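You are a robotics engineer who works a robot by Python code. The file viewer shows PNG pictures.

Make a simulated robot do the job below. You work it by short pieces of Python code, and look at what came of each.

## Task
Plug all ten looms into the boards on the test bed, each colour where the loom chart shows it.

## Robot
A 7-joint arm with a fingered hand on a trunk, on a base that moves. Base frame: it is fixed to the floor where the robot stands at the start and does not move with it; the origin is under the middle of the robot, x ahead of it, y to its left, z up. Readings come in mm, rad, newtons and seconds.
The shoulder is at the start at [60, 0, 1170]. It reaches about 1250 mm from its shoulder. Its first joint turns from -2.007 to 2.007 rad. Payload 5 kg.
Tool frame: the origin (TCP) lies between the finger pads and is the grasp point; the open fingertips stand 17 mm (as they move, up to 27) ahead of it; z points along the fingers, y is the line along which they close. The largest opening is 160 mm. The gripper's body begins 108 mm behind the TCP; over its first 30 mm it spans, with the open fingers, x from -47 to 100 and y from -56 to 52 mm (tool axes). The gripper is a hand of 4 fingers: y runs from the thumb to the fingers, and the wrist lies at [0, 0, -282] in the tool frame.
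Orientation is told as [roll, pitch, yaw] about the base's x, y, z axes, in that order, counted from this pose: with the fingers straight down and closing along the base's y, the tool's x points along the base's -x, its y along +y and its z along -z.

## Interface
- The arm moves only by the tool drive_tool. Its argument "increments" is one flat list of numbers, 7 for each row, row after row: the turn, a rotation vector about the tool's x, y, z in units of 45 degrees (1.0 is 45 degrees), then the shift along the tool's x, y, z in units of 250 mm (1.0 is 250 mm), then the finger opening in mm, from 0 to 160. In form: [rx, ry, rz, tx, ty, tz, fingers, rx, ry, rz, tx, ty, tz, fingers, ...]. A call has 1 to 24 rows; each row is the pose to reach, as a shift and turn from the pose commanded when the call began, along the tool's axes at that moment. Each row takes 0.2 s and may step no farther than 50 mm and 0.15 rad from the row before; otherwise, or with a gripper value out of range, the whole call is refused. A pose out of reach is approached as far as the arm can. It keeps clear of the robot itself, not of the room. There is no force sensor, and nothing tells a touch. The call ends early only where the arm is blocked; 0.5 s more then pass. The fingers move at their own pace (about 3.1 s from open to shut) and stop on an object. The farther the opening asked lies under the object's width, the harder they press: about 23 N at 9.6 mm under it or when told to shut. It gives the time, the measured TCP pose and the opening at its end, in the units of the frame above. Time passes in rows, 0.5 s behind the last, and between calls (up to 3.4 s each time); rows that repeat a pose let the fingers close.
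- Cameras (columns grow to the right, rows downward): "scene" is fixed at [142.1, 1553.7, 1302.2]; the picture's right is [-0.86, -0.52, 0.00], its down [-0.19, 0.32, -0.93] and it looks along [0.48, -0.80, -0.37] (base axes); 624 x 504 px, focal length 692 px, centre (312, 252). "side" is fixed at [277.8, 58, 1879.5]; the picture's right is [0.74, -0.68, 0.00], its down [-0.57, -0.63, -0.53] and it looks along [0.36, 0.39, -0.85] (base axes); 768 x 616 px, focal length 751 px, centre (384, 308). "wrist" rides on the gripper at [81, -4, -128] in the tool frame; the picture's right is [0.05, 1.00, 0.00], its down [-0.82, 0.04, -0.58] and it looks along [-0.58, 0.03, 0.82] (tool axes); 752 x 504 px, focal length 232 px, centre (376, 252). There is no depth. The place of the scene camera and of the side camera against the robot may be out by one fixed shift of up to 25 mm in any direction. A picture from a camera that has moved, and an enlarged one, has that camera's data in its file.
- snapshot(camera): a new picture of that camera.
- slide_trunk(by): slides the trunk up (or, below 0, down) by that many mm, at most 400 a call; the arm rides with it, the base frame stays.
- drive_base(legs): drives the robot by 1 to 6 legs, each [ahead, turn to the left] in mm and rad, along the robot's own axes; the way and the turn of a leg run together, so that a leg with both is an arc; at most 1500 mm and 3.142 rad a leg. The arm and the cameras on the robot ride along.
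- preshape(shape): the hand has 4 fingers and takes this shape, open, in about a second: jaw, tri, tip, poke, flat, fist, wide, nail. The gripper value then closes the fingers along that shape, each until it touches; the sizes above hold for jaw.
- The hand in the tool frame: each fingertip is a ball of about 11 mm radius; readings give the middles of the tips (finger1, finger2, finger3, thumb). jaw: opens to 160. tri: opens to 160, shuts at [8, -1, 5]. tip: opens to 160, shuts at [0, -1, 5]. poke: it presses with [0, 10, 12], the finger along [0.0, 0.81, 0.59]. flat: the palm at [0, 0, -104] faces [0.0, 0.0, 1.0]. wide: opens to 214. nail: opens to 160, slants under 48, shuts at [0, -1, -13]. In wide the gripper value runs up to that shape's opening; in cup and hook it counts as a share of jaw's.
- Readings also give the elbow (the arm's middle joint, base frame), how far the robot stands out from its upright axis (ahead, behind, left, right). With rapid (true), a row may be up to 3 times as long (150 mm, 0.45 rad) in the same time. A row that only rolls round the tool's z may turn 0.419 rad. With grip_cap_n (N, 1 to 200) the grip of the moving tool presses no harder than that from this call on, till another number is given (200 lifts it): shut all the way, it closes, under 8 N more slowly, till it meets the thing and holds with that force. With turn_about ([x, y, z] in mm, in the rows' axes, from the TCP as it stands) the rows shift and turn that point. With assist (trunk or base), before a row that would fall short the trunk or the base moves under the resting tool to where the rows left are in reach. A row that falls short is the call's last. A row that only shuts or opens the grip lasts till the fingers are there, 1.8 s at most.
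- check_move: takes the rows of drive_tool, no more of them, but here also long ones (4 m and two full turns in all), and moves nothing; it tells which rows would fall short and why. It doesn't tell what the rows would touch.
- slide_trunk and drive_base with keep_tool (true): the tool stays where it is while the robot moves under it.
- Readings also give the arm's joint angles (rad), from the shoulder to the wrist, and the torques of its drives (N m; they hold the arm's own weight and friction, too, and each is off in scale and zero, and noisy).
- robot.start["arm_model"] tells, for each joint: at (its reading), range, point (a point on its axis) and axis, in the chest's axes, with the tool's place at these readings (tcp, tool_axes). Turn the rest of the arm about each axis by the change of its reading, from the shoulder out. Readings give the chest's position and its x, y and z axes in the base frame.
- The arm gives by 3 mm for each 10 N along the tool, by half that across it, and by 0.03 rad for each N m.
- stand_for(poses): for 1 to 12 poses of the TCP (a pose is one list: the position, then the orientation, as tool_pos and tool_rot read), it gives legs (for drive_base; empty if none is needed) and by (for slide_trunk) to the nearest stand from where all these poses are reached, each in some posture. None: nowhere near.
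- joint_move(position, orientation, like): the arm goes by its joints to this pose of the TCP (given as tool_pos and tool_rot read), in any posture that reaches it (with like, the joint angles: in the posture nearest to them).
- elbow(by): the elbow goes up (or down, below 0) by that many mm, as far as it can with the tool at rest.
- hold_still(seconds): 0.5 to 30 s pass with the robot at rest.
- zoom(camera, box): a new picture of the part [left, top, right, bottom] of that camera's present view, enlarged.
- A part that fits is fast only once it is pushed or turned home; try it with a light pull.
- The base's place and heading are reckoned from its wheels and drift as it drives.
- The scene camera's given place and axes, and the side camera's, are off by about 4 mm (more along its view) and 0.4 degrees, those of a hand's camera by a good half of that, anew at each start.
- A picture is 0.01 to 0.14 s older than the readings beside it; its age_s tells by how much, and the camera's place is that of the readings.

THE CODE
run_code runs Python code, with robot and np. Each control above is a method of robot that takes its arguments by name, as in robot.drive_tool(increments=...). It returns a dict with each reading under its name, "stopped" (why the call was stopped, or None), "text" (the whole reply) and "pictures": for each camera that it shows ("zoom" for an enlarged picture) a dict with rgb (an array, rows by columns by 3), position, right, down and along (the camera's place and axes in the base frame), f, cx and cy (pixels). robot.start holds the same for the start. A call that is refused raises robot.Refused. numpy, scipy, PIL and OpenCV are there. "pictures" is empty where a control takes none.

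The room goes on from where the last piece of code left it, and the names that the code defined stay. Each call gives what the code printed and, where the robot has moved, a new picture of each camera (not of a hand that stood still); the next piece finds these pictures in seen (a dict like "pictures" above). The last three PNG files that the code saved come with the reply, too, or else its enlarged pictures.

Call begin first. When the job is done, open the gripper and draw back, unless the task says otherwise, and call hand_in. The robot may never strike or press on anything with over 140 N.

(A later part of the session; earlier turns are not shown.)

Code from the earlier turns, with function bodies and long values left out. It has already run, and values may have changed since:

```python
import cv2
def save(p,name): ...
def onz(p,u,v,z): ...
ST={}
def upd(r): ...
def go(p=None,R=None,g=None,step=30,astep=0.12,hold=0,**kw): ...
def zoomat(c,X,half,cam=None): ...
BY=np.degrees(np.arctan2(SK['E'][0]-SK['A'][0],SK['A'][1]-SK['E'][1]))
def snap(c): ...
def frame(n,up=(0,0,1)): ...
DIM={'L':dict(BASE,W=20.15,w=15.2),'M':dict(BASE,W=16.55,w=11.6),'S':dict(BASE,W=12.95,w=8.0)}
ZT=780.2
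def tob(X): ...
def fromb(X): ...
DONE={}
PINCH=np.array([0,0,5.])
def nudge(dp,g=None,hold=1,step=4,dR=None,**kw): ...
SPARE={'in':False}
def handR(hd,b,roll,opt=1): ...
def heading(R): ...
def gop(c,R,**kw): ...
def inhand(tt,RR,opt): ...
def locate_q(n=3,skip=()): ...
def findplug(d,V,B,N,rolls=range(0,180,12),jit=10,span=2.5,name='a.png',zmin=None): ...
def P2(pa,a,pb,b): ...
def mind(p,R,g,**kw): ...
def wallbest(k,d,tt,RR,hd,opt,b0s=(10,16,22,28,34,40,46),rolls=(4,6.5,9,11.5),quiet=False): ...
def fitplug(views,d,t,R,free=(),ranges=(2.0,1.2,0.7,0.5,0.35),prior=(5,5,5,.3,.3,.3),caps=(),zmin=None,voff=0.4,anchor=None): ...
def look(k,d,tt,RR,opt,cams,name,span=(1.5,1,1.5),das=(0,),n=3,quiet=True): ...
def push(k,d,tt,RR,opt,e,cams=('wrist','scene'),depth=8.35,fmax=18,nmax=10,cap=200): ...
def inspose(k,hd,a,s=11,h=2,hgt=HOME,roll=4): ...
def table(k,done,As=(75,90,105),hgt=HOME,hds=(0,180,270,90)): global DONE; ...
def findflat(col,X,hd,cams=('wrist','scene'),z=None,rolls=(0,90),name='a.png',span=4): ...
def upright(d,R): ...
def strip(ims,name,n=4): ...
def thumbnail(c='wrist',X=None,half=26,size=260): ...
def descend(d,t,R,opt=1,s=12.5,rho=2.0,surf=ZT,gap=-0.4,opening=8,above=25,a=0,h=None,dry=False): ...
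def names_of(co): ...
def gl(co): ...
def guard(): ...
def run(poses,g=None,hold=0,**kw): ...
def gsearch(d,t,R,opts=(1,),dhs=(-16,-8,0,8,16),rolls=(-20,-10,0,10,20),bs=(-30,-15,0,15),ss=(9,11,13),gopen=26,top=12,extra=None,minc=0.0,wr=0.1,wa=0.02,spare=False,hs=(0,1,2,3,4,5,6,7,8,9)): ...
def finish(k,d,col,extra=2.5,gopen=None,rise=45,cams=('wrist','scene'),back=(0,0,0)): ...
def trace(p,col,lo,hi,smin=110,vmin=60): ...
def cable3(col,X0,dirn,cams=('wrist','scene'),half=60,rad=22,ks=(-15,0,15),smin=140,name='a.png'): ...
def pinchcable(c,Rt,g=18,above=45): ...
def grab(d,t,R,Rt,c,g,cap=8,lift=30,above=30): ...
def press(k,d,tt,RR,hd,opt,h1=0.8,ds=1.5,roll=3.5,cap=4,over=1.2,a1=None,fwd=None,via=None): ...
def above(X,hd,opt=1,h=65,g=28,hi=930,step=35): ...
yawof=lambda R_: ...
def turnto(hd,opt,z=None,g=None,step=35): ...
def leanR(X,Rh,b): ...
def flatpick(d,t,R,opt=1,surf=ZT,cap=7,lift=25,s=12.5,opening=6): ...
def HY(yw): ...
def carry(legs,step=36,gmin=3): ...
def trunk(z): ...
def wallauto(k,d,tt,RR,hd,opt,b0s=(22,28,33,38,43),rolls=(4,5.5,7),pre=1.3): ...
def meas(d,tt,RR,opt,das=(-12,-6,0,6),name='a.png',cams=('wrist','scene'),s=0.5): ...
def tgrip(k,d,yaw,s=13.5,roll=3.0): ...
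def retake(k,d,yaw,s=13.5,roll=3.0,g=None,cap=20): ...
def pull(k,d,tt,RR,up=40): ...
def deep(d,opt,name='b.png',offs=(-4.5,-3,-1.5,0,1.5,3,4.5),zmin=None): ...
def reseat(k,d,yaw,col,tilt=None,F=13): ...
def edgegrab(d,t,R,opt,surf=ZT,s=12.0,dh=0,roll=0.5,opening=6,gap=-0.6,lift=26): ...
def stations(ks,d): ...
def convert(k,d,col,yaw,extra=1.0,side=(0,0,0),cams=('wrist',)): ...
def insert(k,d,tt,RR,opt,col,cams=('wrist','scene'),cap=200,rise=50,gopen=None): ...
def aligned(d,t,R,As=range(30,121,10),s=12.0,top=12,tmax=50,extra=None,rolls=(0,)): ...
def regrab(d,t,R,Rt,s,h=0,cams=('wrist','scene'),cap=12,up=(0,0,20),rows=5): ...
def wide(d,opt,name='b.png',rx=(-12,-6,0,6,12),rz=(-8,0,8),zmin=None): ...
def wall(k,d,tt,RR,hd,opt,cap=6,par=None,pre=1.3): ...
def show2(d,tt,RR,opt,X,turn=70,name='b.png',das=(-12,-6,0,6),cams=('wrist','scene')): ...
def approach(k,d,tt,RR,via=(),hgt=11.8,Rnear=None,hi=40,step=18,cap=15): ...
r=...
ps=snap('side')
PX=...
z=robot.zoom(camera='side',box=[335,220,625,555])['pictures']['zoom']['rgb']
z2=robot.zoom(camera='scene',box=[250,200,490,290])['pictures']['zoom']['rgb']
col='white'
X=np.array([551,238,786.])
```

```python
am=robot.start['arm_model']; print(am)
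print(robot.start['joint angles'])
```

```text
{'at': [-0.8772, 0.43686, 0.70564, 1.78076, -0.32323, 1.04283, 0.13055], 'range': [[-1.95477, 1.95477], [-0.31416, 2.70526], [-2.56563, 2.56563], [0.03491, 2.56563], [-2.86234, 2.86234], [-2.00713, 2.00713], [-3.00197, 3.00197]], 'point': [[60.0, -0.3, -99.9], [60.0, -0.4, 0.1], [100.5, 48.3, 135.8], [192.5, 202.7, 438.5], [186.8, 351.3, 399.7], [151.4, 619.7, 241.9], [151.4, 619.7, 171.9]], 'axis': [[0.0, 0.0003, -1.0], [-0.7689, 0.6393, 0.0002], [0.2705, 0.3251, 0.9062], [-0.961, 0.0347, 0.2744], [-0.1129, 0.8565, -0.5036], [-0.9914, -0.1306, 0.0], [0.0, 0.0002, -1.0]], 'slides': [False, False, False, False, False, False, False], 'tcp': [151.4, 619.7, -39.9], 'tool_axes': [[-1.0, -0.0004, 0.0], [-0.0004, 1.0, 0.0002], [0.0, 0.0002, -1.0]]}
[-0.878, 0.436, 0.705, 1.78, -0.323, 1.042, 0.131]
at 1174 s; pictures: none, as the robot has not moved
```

```python
nudge([0,0,50],step=25,hold=0)
r=upd(robot.joint_move(position=[555,330,985],orientation=list(ST['r']['tool_rot']),like=[1.2,0.25,0.8,1.8,-0.2,1.1,0.9])); print(r['stopped'],ST['q'],ST['p'],r['elbow'])
above(X,187,1)
locate_q()
d,t,R=findflat(col,X,187,span=6); print(ST['q'])
```

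```text
Traceback (most recent call last):
  File "code200", line 2, in <module>
    r=upd(robot.joint_move(position=[555,330,985],orientation=list(ST['r']['tool_rot']),like=[1.2,0.25,0.8,1.8,-0.2,1.1,0.9])); print(r['stopped'],ST['q'],ST['p'],r['elbow'])
          ~~~~~~~~~~~~~~~~^^^^^^^^^^^^^^^^^^^^^^^^^^^^^^^^^^^^^^^^^^^^^^^^^^^^^^^^^^^^^^^^^^^^^^^^^^^^^^^^^^^^^^^^^^^^^^^^^^^
Refused: it found no way there; nothing moved
at 1175 s; pictures: scene, wrist, side
```

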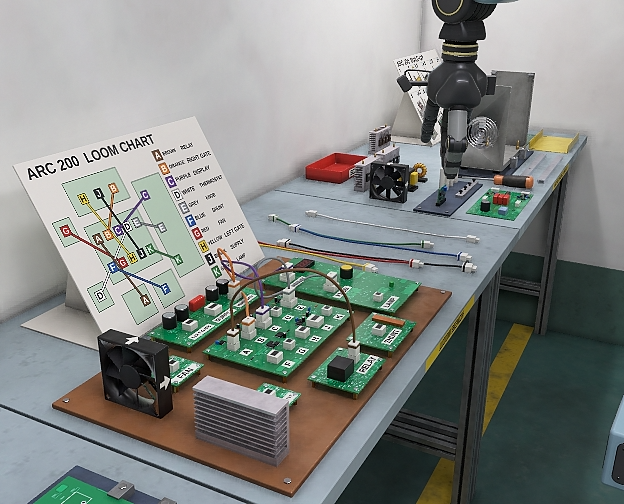

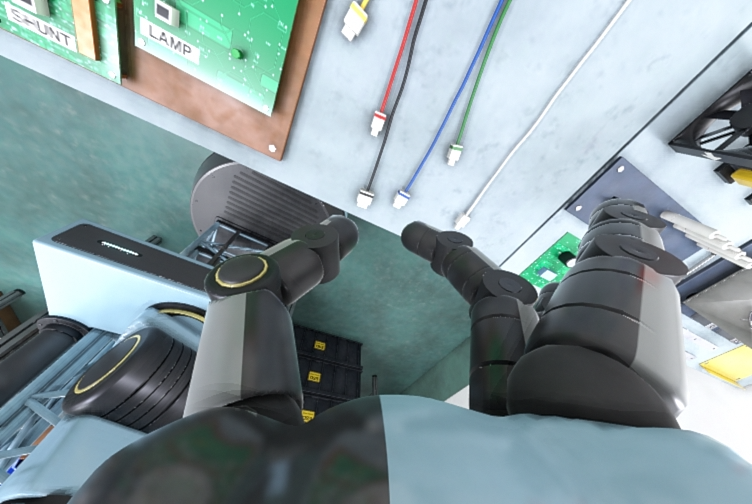

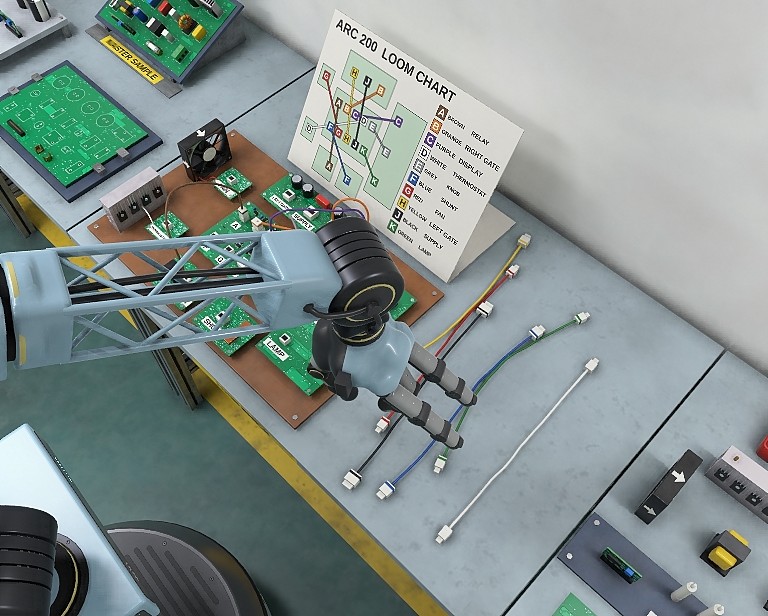

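```python
print(ST['q'],ST['r']['elbow'])
go(np.array([620,470,985.]),ST['R'],step=25,hold=0); print(ST['q'],ST['r']['elbow'])
r=upd(robot.elbow(by=-25)); print(r['stopped'],ST['q'],r['elbow'],ST['p'])
```

```text
[ 0.59  0.03  0.29  1.93 -0.03  1.16  0.78] [128.5, 540.4, 1398.3]
[ 0.47  0.13  0.36  1.81 -0.07  1.19  0.98] [171.5, 525.0, 1390.4]
None [ 0.47  0.13  0.36  1.81 -0.07  1.19  0.97] [173.4, 529.2, 1389.8] [619.9 471.  985.3]
at 1176 s; pictures: scene, wrist, side
```

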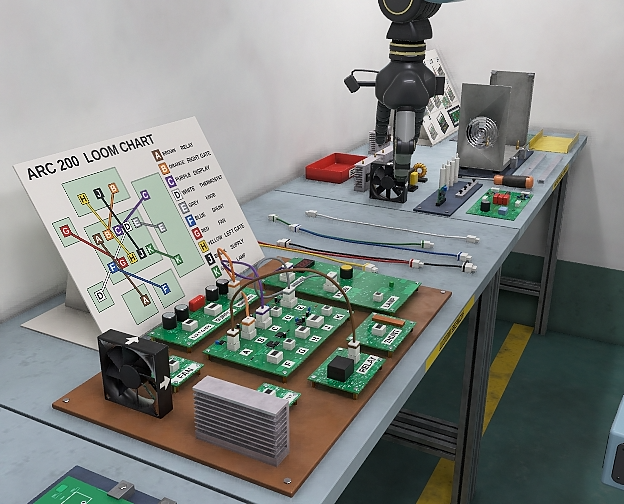

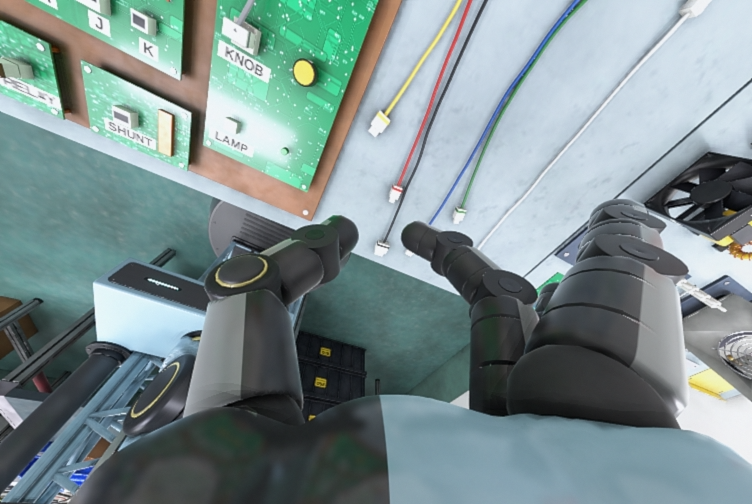

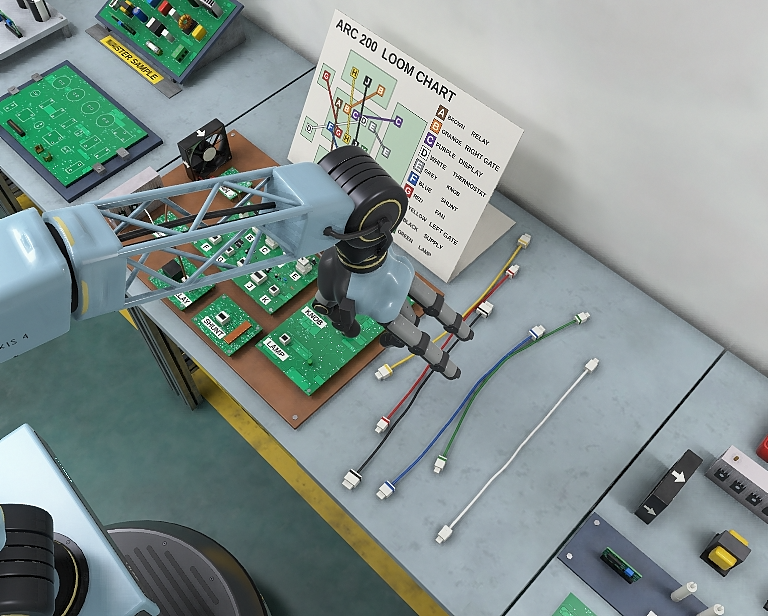

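```python
try:
    r=upd(robot.joint_move(position=[610,430,985],orientation=list(ST['r']['tool_rot']),like=[0.0,0.15,-0.25,1.8,0.05,1.2,0.9])); print(r['stopped'],ST['q'],ST['p'],r['elbow'])
except robot.Refused as ex: print('refused',ex)
```

```text
None [ 0.    0.12 -0.24  1.82  0.02  1.18  0.81] [609.8 428.6 985.8] [172.7, 550.1, 1393.1]
at 1179 s; pictures: scene, wrist, side
```

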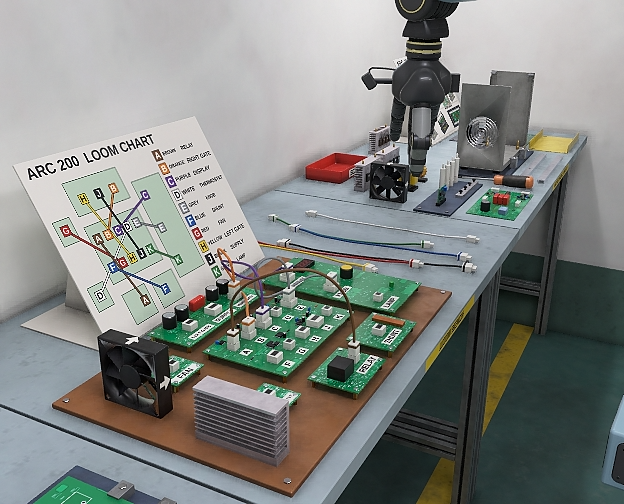

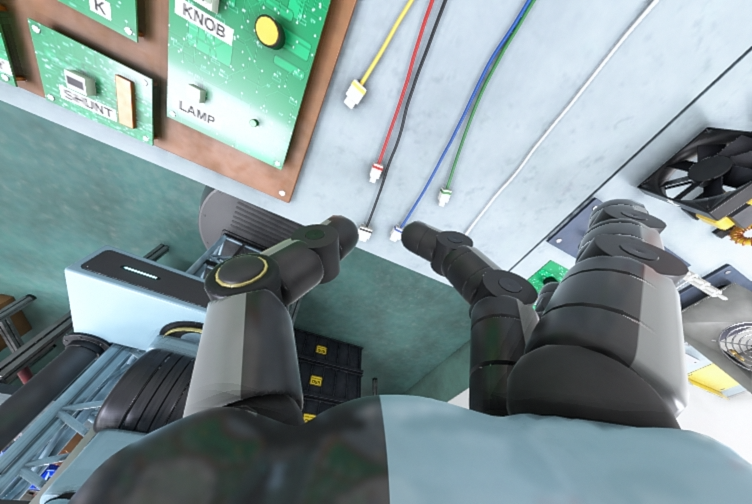

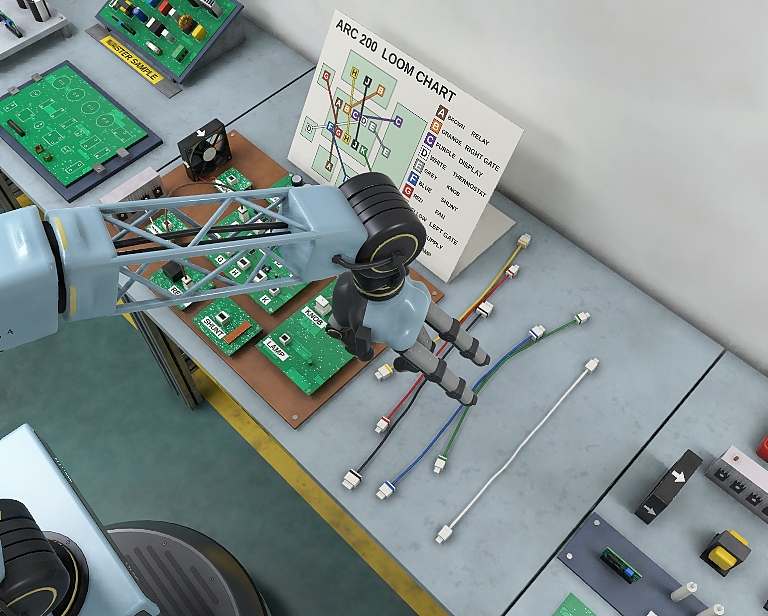

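```python
above(X,187,1)
locate_q()
d,t,R=findflat(col,X,187,span=6); print(ST['q'])
```

```text
[545.1  234.93 786.1 ] bed [-174.59 -559.98  786.1 ] heading -175 slant 0 roll -0 W 12.95 [0.84, 0.67]
[ 0.23  0.28 -0.4   1.94  0.1   0.92  0.77]
at 1182 s; pictures: scene, wrist, side, a.png
```

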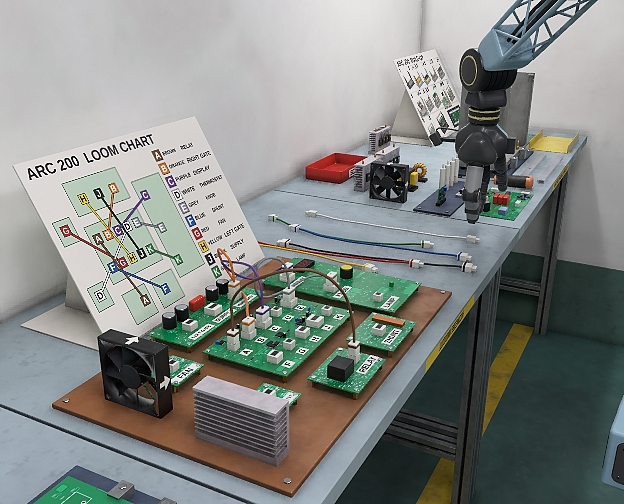

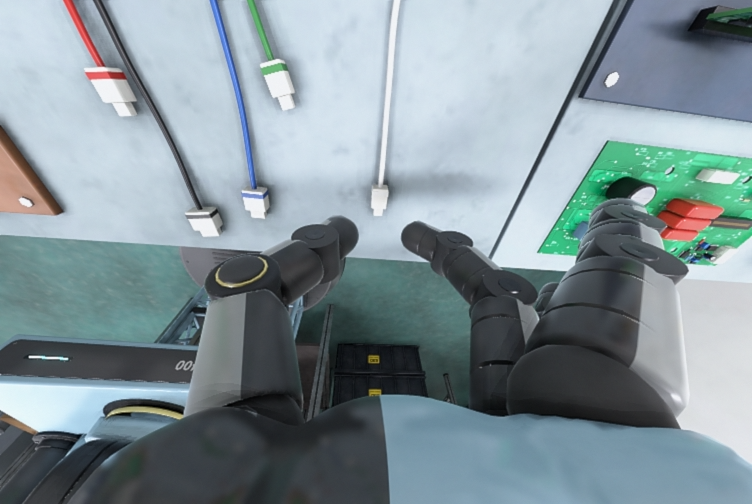

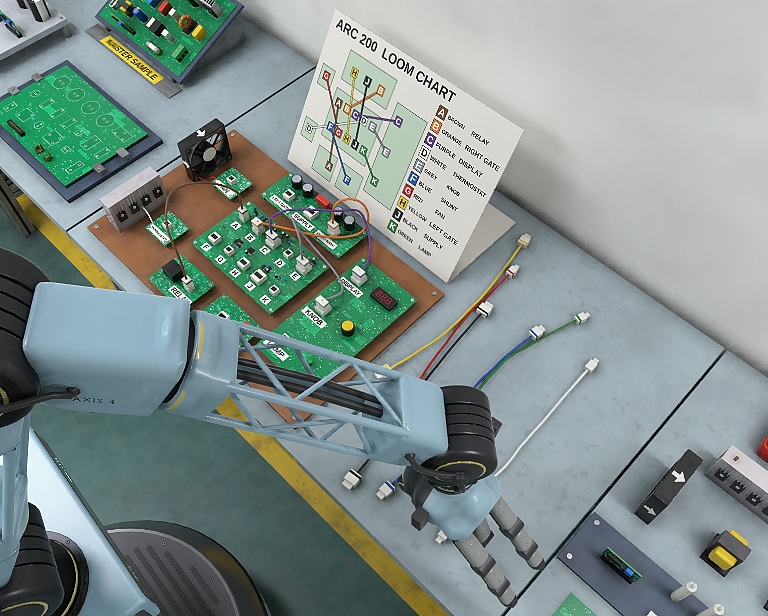

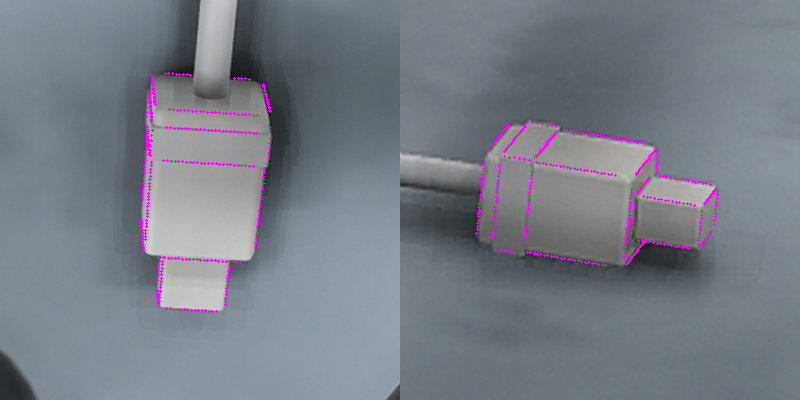

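```python
w=snap('wrist')
for u in ((606,142),(538,252),(632,190),(582,97),(492,256)): print(tob(onz(w,*u,ZT+3)).round(0))
print(tob(t))
```

```text
[-104. -735.  783.]
[-212. -736.  783.]
[-138. -788.  783.]
[ -78. -696.  783.]
[-221. -688.  783.]
[-174.59 -559.98  786.1 ]
at 1182 s; pictures: none, as the robot has not moved
```

```python
tt,RR=edgegrab(d,t,R,1)
```

```text
[(-0.4, 'table', 'tnail'), (-0.2, 'table', 'fnail'), (2.0, 'table', 'ftip')]
camera offset [ 0.87  0.43 -0.66] [0.91] False
closed 9.3
bed [-174.27 -559.59  811.35] n [-1.   -0.03  0.01] [0.75, 0.54] a=-0.6 pinch [-11.13   1.24   7.11] y [ 0.01  1.   -0.05] g 9.3
at 1188 s; pictures: scene, wrist, side, b.png
```

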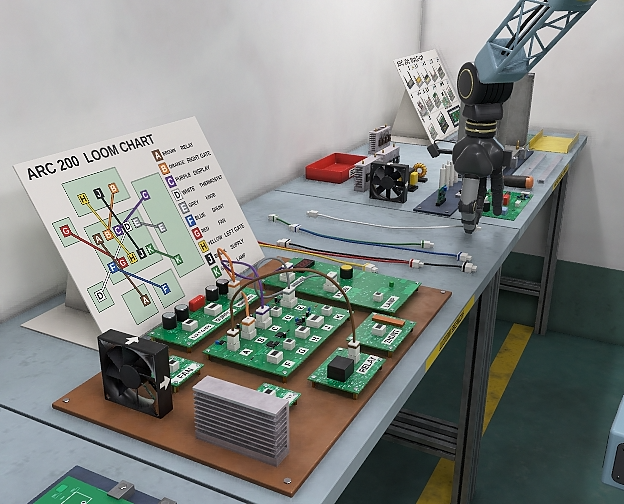

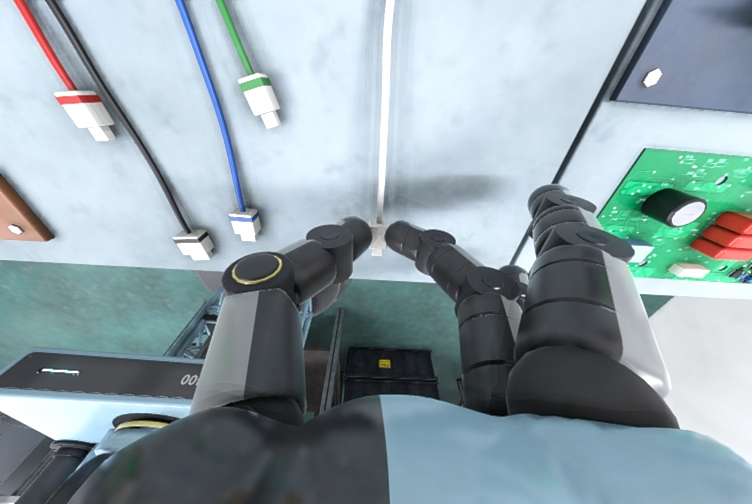

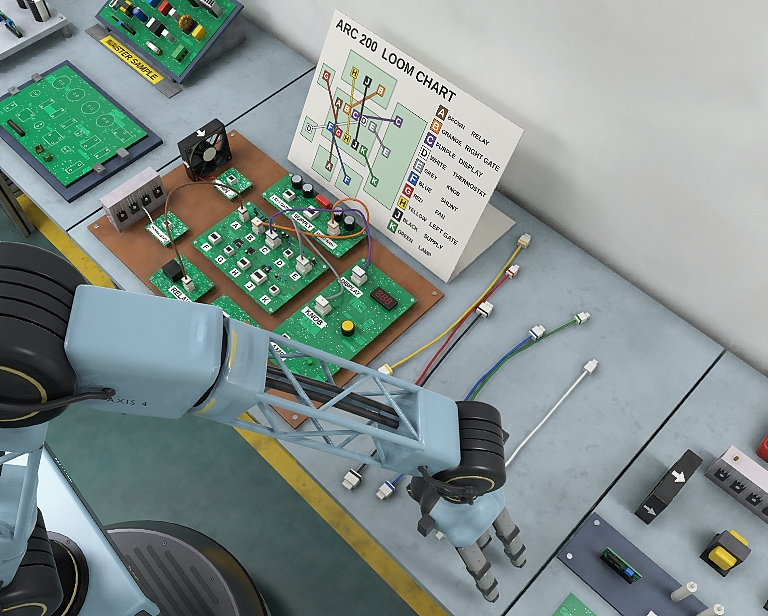

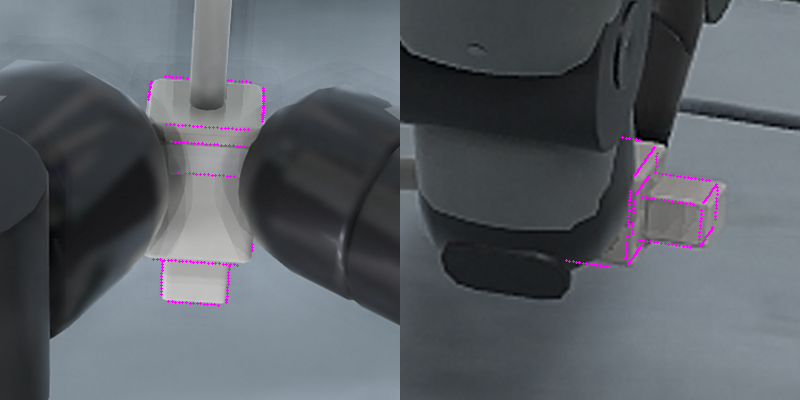

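```python
carry([[((610,245,950),185),((700,255,1110),185),((740,265,1195),185)],[((740,530,1195),184),((740,540,1130),184),((680,585,1010),184),((605,625,890),184)]])
tt,RR=meas(d,tt,RR,1,das=(-20,-10,0,10),s=0.7,name='a.png'); a,pin=inhand(tt,RR,1)
assert ST['fq'][0]>0.55 and pin[2]<9.2 and abs(RR[1,1])>0.96
tt,RR=press('LAMP',d,tt,RR,180+BY,1,ds=1,a1=20,h1=1)
tt,RR=meas(d,tt,RR,1,name='b.png'); print(ST['q'])
```

```text
g 9.2 g 9.2 bed [-101.02 -175.77  876.22] n [-1.   -0.01  0.03] [0.77, 0.55] a=-2.0 pinch [-10.79   1.23   7.17] y [ 0.    1.   -0.07] g 9.2
h1 1.0 [(0.8, 'dispb', 'tnail'), (0.9, 'sLAMP', 'ttip'), (1.0, 'sLAMP', 'ftip')]
g 9.0 h 2.9
bed [-129.63 -164.    833.36] n [-1.    0.02  0.01] [0.74, 0.91] a=19.4 pinch [-11.77   0.11   1.22] y [-0.02  1.    0.04] g 8.8
[-0.35  0.37 -0.22  1.87  0.04  1.26  1.61]
at 1203 s; pictures: scene, wrist, side, a.png, b.png
```

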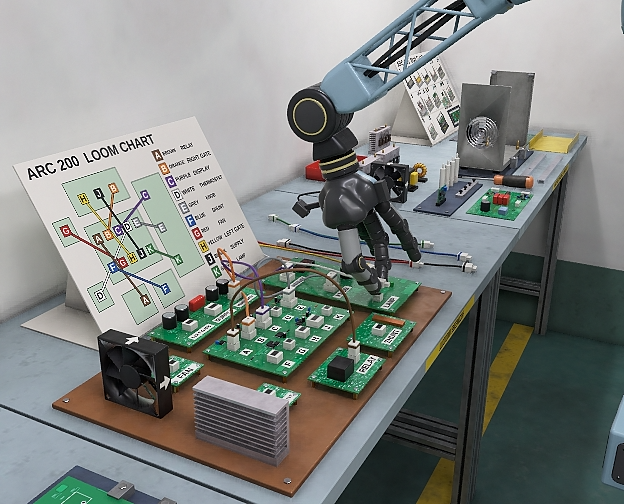

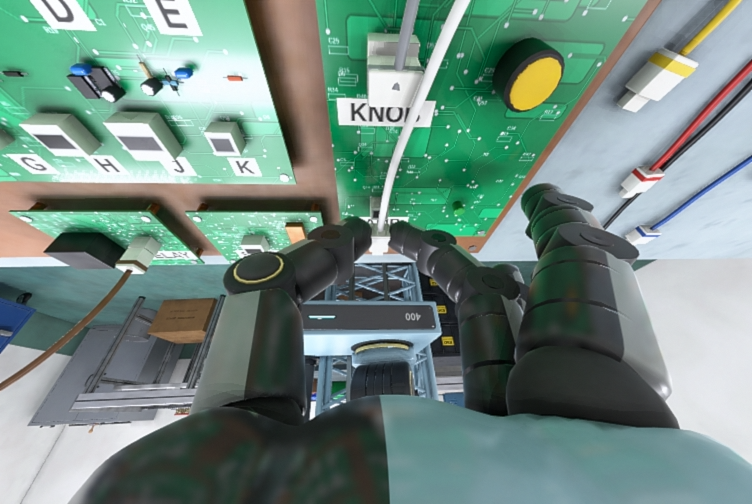

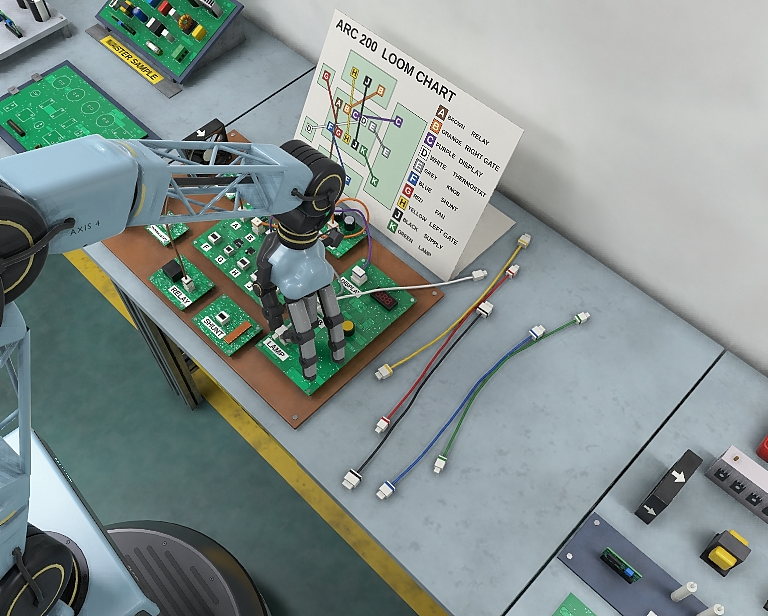

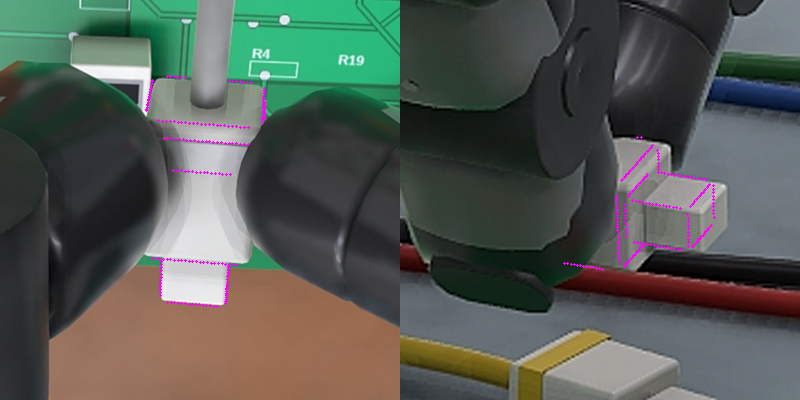

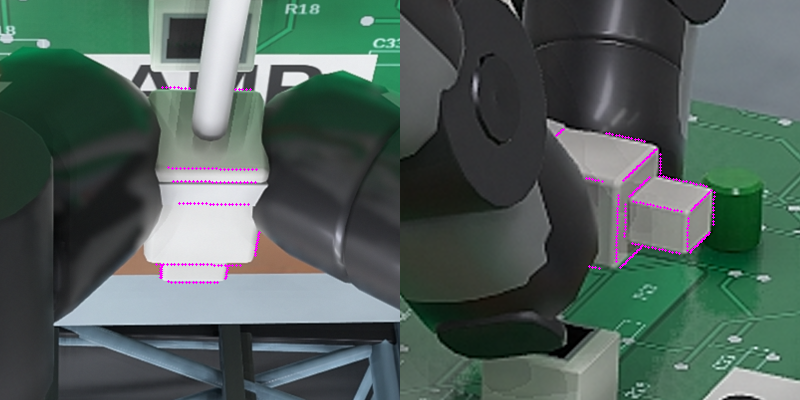

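```python
nudge([0,0,0],g=d['W']-8,hold=0,grip_cap_n=14)
trunk(786)
tt,RR=wallauto('LAMP',d,tt,RR,180+BY,1)
tt,RR,Rk=show2(d,tt,RR,1,[560,625,880],turn=66)
```

```text
trunk None 785.2 [-0.37  0.27 -0.24  1.74  0.02  1.49  1.62]
wall (38, 5.5, 2.8, (3.7, 'dispb', 'sp-30'), 2.8, 53)
g 5.7 3.6 tips 26.9
[(-3.7, [0.19, 0.18]), (-1.1, [0.3, 0.09]), (-0.8, [0.33, 0.11]), (0.7, [0.33, 0.1]), (1.8, [0.36, 0.04])]
a 92 s 4.7 h 1.9 y [0.01 0.97 0.25] [0.33, 0.11]
side 3.2 g 3.5
Traceback (most recent call last):
  File "code207", line 4, in <module>
    tt,RR,Rk=show2(d,tt,RR,1,[560,625,880],turn=66)
             ~~~~~^^^^^^^^^^^^^^^^^^^^^^^^^^^^^^^^^
  File "code184", line 15, in show2
    tt,RR=deep(d,opt,name,offs=(-3,-1.5,0,1.5,3)); print('side',inhand(tt,RR,opt)[1][1].round(1),'g',ST['r']['grip_width']); assert min(ST['fq'])>0.55
                                                                                                                                    ^^^^^^^^^^^^^^^^^^
AssertionError
at 1220 s; pictures: scene, wrist, side, b.png
```

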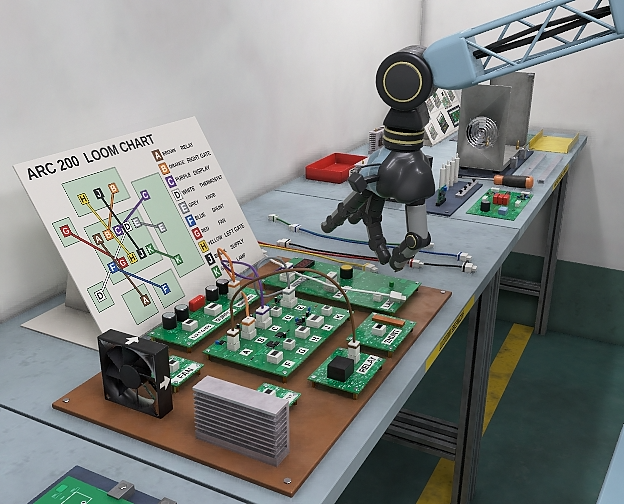

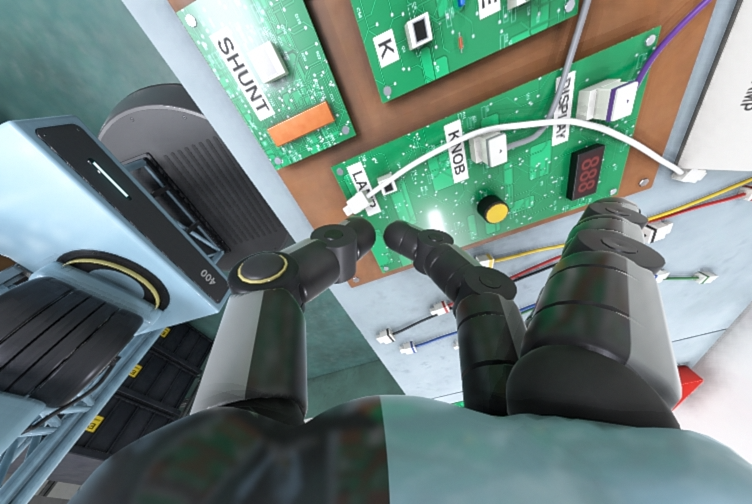

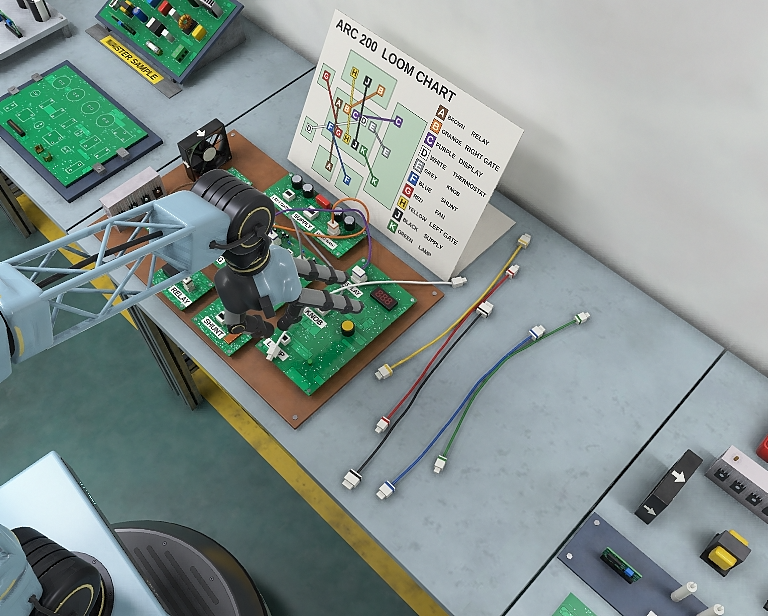

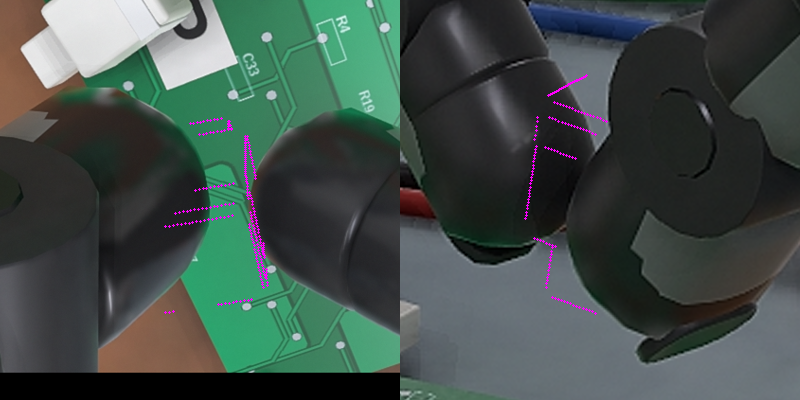

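```python
nudge([0,0,5],g=22,hold=1,grip_cap_n=200); SPARE['in']=False
locate_q()
X=fromb(np.array([-148,-168,815.]))
V=[zoomat(c,X,35) for c in ('wrist','scene','side')]
save(np.hstack([cv2.resize(p['rgb'],(520,420)) for p in V]),'a.png'); print([p['rgb'].shape for p in V])
```

```text
[(504, 752, 3), (504, 624, 3), (616, 768, 3)]
at 1221 s; pictures: scene, wrist, side, a.png
```

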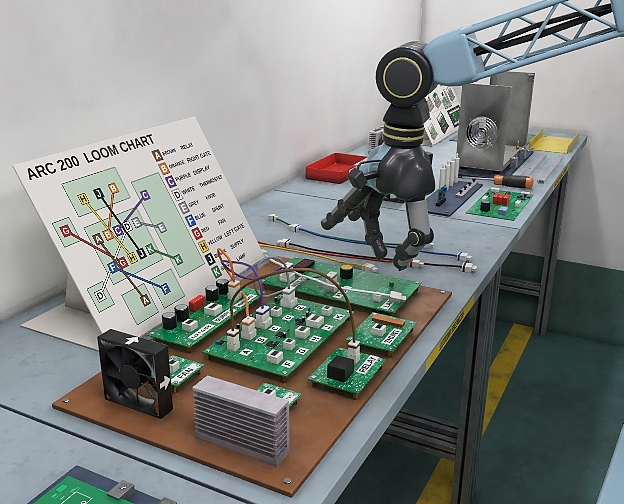

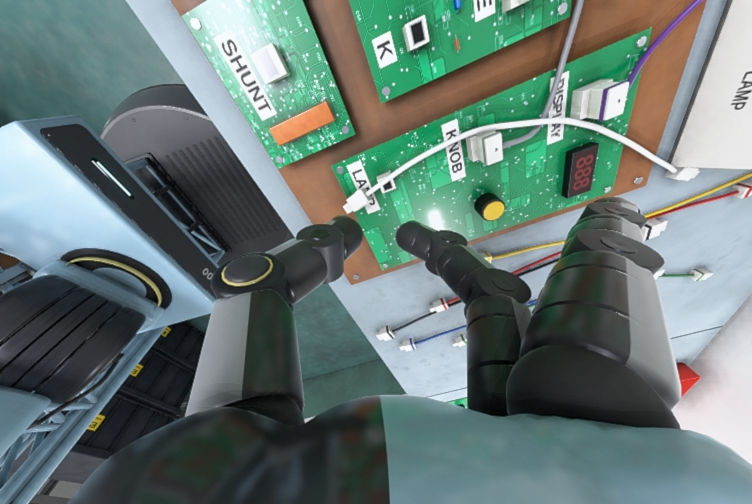

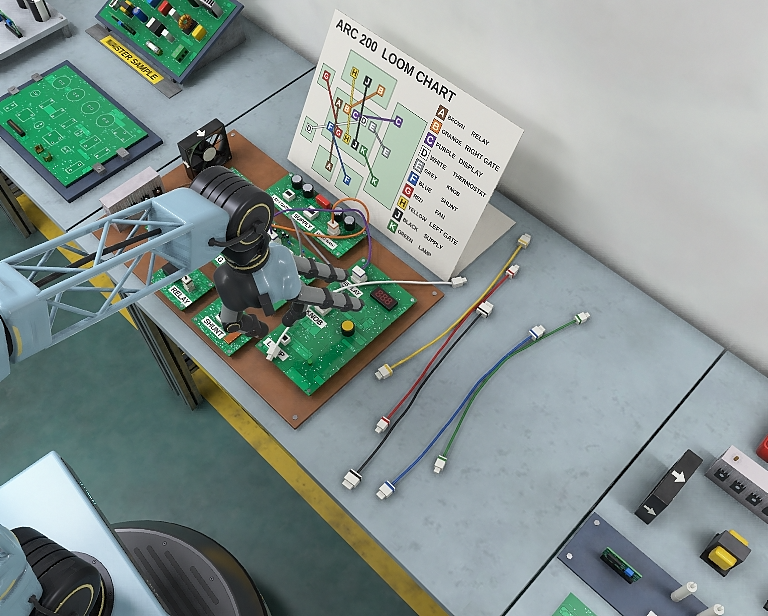

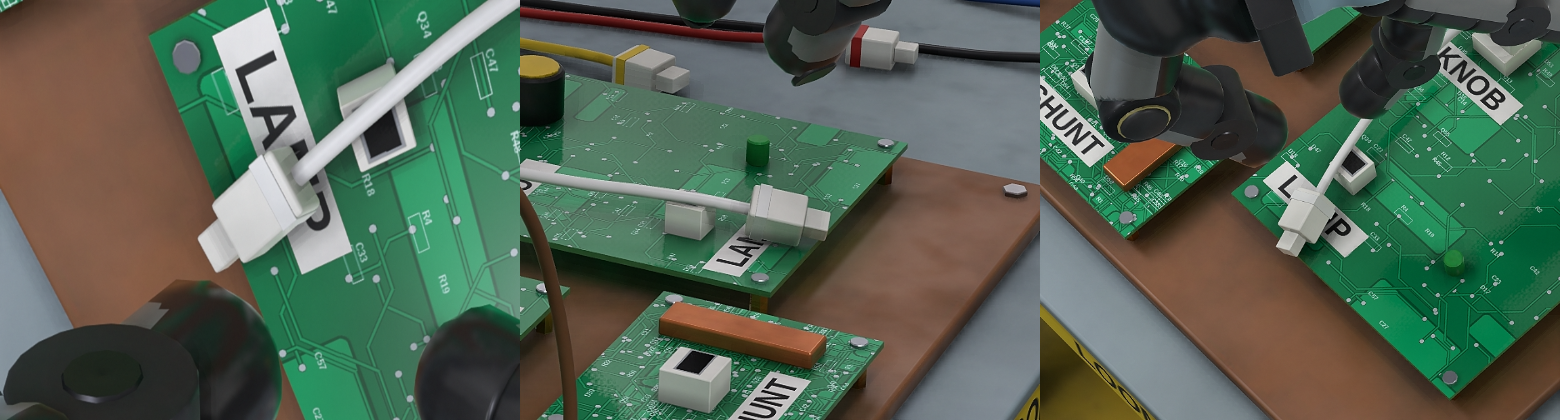

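```python
B=P2(V[0],(434,214),V[1],(274,250)); N=P2(V[0],(307,302),V[1],(367,270)); print(tob(B),tob(N),np.linalg.norm(B-N))
d=DIM['S']; V=[zoomat(c,(B+N)/2,26) for c in ('wrist','scene','side')]
t,R=findplug(d,V,B,N)
o=aligned(d,t,R,As=range(10,100,10),rolls=(0,5,-5))
```

```text
[-138.1  -166.62  813.38] [-162.34 -173.5   810.  ] 25.4194389006049
bed [-155.3  -171.93  810.22] heading -158 slant 9 roll 26 [0.92, 0.78, 0.56]
(-13.3, 0, 'w', 50, -5, 'yaw 177 tilt 44', (-10.1, 'dispb', 'ttip'), (-7.9, 'dispb', 'ttip'))
(-13.9, 0, 'w', 40, -5, 'yaw 183 tilt 36', (-9.9, 'dispb', 'ttip'), (-7.7, 'dispb', 'ttip'))
(-14.5, 0, 'w', 30, -5, 'yaw 188 tilt 29', (-9.7, 'dispb', 'ttip'), (-7.5, 'dispb', 'ttip'))
(-14.7, 0, 'w', 50, 0, 'yaw 177 tilt 47', (-11.5, 'dispb', 'ttip'), (-8.9, 'dispb', 'ttip'))
(-15.2, 0, 'w', 20, -5, 'yaw 193 tilt 23', (-9.6, 'dispb', 'ttip'), (-7.4, 'dispb', 'ttip'))
(-15.4, 0, 'w', 40, 0, 'yaw 183 tilt 39', (-11.4, 'dispb', 'ttip'), (-8.8, 'dispb', 'ttip'))
(-15.9, 0, 'w', 10, -5, 'yaw 197 tilt 21', (-9.5, 'dispb', 'ttip'), (-7.4, 'dispb', 'ttip'))
(-16.1, 0, 'w', 50, 5, 'yaw 177 tilt 50', (-12.9, 'dispb', 'ttip'), (-9.9, 'dispb', 'ttip'))
(-16.2, 0, 'w', 30, 0, 'yaw 188 tilt 33', (-11.4, 'dispb', 'ttip'), (-8.7, 'dispb', 'ttip'))
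(-16.9, 0, 'w', 20, 0, 'yaw 193 tilt 28', (-11.3, 'dispb', 'ttip'), (-8.7, 'dispb', 'ttip'))
(-16.9, 0, 'w', 40, 5, 'yaw 183 tilt 43', (-12.9, 'dispb', 'ttip'), (-9.9, 'dispb', 'ttip'))
(-17.7, 0, 'w', 10, 0, 'yaw 197 tilt 26', (-11.3, 'dispb', 'ttip'), (-8.7, 'dispb', 'ttip'))
at 1221 s; pictures: a.png
```

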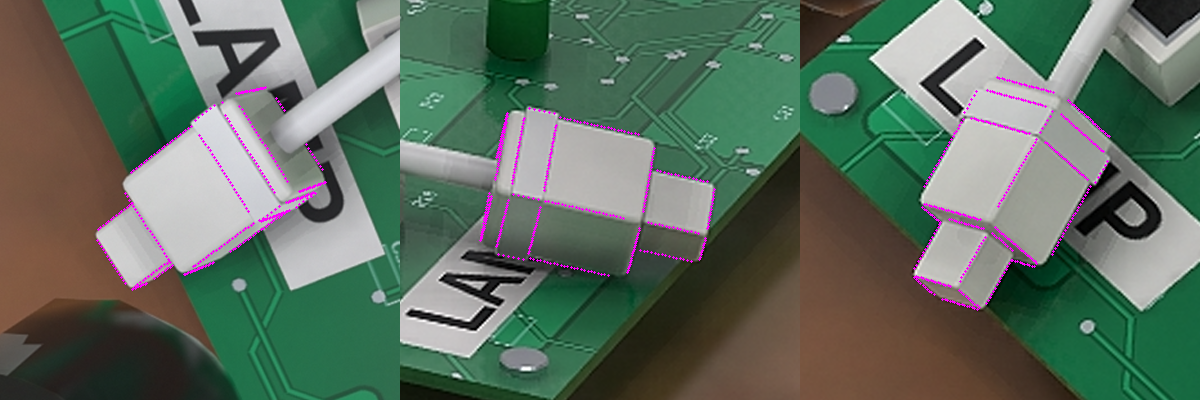

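```python
o=gsearch(d,t,R,opts=(1,),dhs=(-8,0,8),rolls=(-10,-5,0,5),bs=(-30,-20,-10,0,10),ss=(10,11.5),gopen=23,top=10,minc=-0.2,hs=np.arange(0,9,0.5))
```

```text
(6.46, 1, -8, 0, 0, 11.5, np.float64(4.0), 'mis 26 a 9', (-0.2, 'dispb', 'fnail'), (-0.2, 'dispb', 'fnail'))
(6.47, 1, 0, 0, 0, 11.5, np.float64(4.0), 'mis 26 a 9', (-0.2, 'dispb', 'fnail'), (-0.2, 'dispb', 'fnail'))
(6.69, 1, 8, 0, 0, 11.5, np.float64(4.0), 'mis 29 a 9', (-0.2, 'dispb', 'fnail'), (-0.2, 'dispb', 'fnail'))
(7.26, 1, -8, 0, -10, 11.5, np.float64(5.0), 'mis 26 a 19', (-0.1, 'dispb', 'tnail'), (-1.0, 'dispb', 'sp30'))
(7.27, 1, 0, 0, -10, 11.5, np.float64(5.0), 'mis 26 a 19', (-0.1, 'dispb', 'tnail'), (-3.3, 'dispb', 'spn30'))
(7.36, 1, -8, 0, -30, 11.5, np.float64(5.5), 'mis 26 a 39', (-0.2, 'dispb', 'tnail'), (-10.4, 'dispb', 'sp30'))
(7.37, 1, 0, 0, -30, 11.5, np.float64(5.5), 'mis 26 a 39', (-0.2, 'dispb', 'tnail'), (-10.4, 'dispb', 'sp30'))
(7.41, 1, -8, 0, 0, 10, np.float64(4.5), 'mis 26 a 9', (0.0, 'dispb', 'fnail'), (0.0, 'dispb', 'fnail'))
(7.42, 1, 0, 0, 0, 10, np.float64(4.5), 'mis 26 a 9', (0.0, 'dispb', 'fnail'), (0.0, 'dispb', 'fnail'))
(7.49, 1, 8, 0, -10, 11.5, np.float64(5.0), 'mis 29 a 19', (-0.1, 'dispb', 'tnail'), (-3.3, 'dispb', 'spn30'))
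at 1221 s; pictures: none, as the robot has not moved
```

```python
Rt=handR(heading(R),0,0.5,1); c=t-R[:,0]*11.5+[0,0,3.8]
gop(c+[0,0,50],Rt,g=23,step=20,astep=0.14,hold=0)
tt,RR=grab(d,t,R,Rt,c,23,cap=8,lift=26,above=32)
RR0=Rt.T@frame(R[:,0]); tt0=PINCH+RR0@[11.5,0,-5]
tt,RR=meas(d,tt0,RR0,1,das=(-12,-6,0,6),s=1.5,name='b.png')
```

```text
camera offset [-0.09 -0.19  0.11] [0.81] True
closed 11.9
bed [-155.11 -171.13  835.64] n [-0.94 -0.29 -0.16] [0.7, 0.81] a=9.0 pinch [-12.61   0.46   4.61] y [-0.01  0.99 -0.15] g 11.9
at 1230 s; pictures: scene, wrist, side, b.png
```

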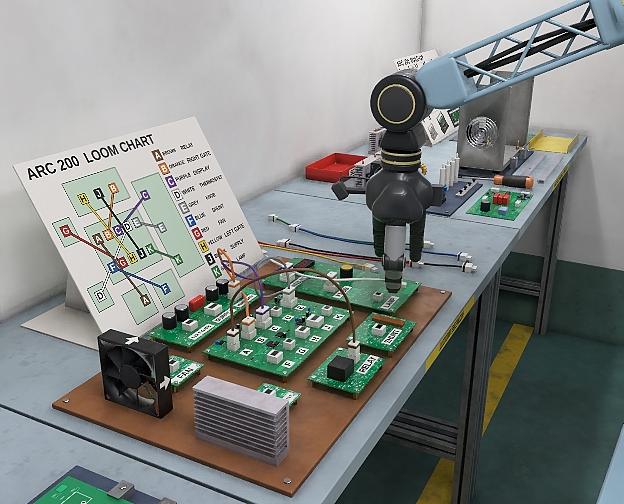

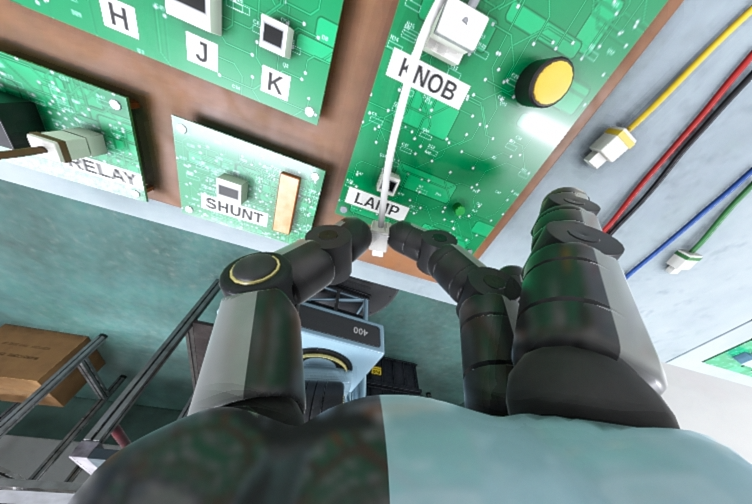

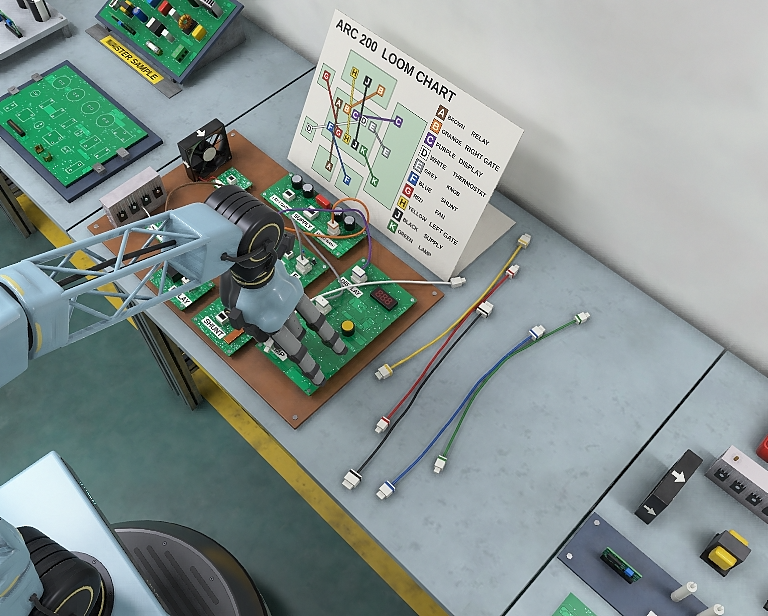

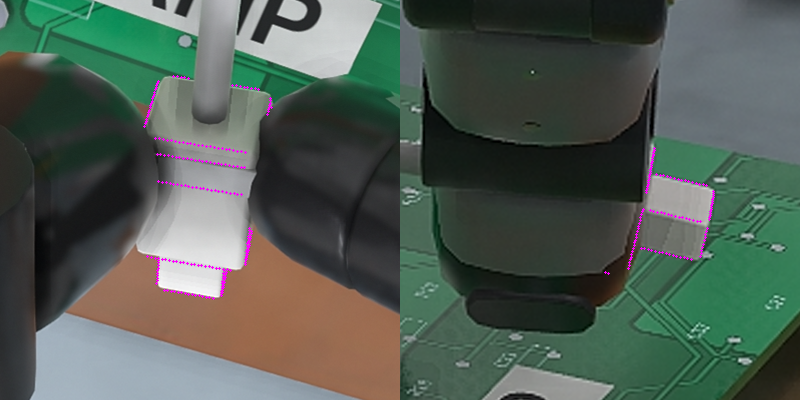

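```python
tt,RR=press('LAMP',d,tt,RR,180+BY,1,ds=2.5,a1=20,h1=1)
tt,RR=meas(d,tt,RR,1,name='b.png'); print(ST['q'], ST['r']['fingertips'])
```

```text
h1 1.0 [(0.8, 'dispb', 'tnail'), (0.9, 'sLAMP', 'ttip'), (1.0, 'sLAMP', 'ftip')]
g 10.6 h -0.2
bed [-129.59 -164.93  834.29] n [-1.   -0.02  0.02] [0.76, 0.93] a=18.4 pinch [-14.    -0.13   0.4 ] y [0.03 1.   0.07] g 9.6
[-0.37  0.27 -0.24  1.74  0.02  1.49  1.63] [[29.1, 104.9, 1.0], [-0.5, 11.8, 5.0], [-30.1, 96.4, 3.5], [-0.3, -15.9, 2.8]]
at 1237 s; pictures: scene, wrist, side, b.png
```

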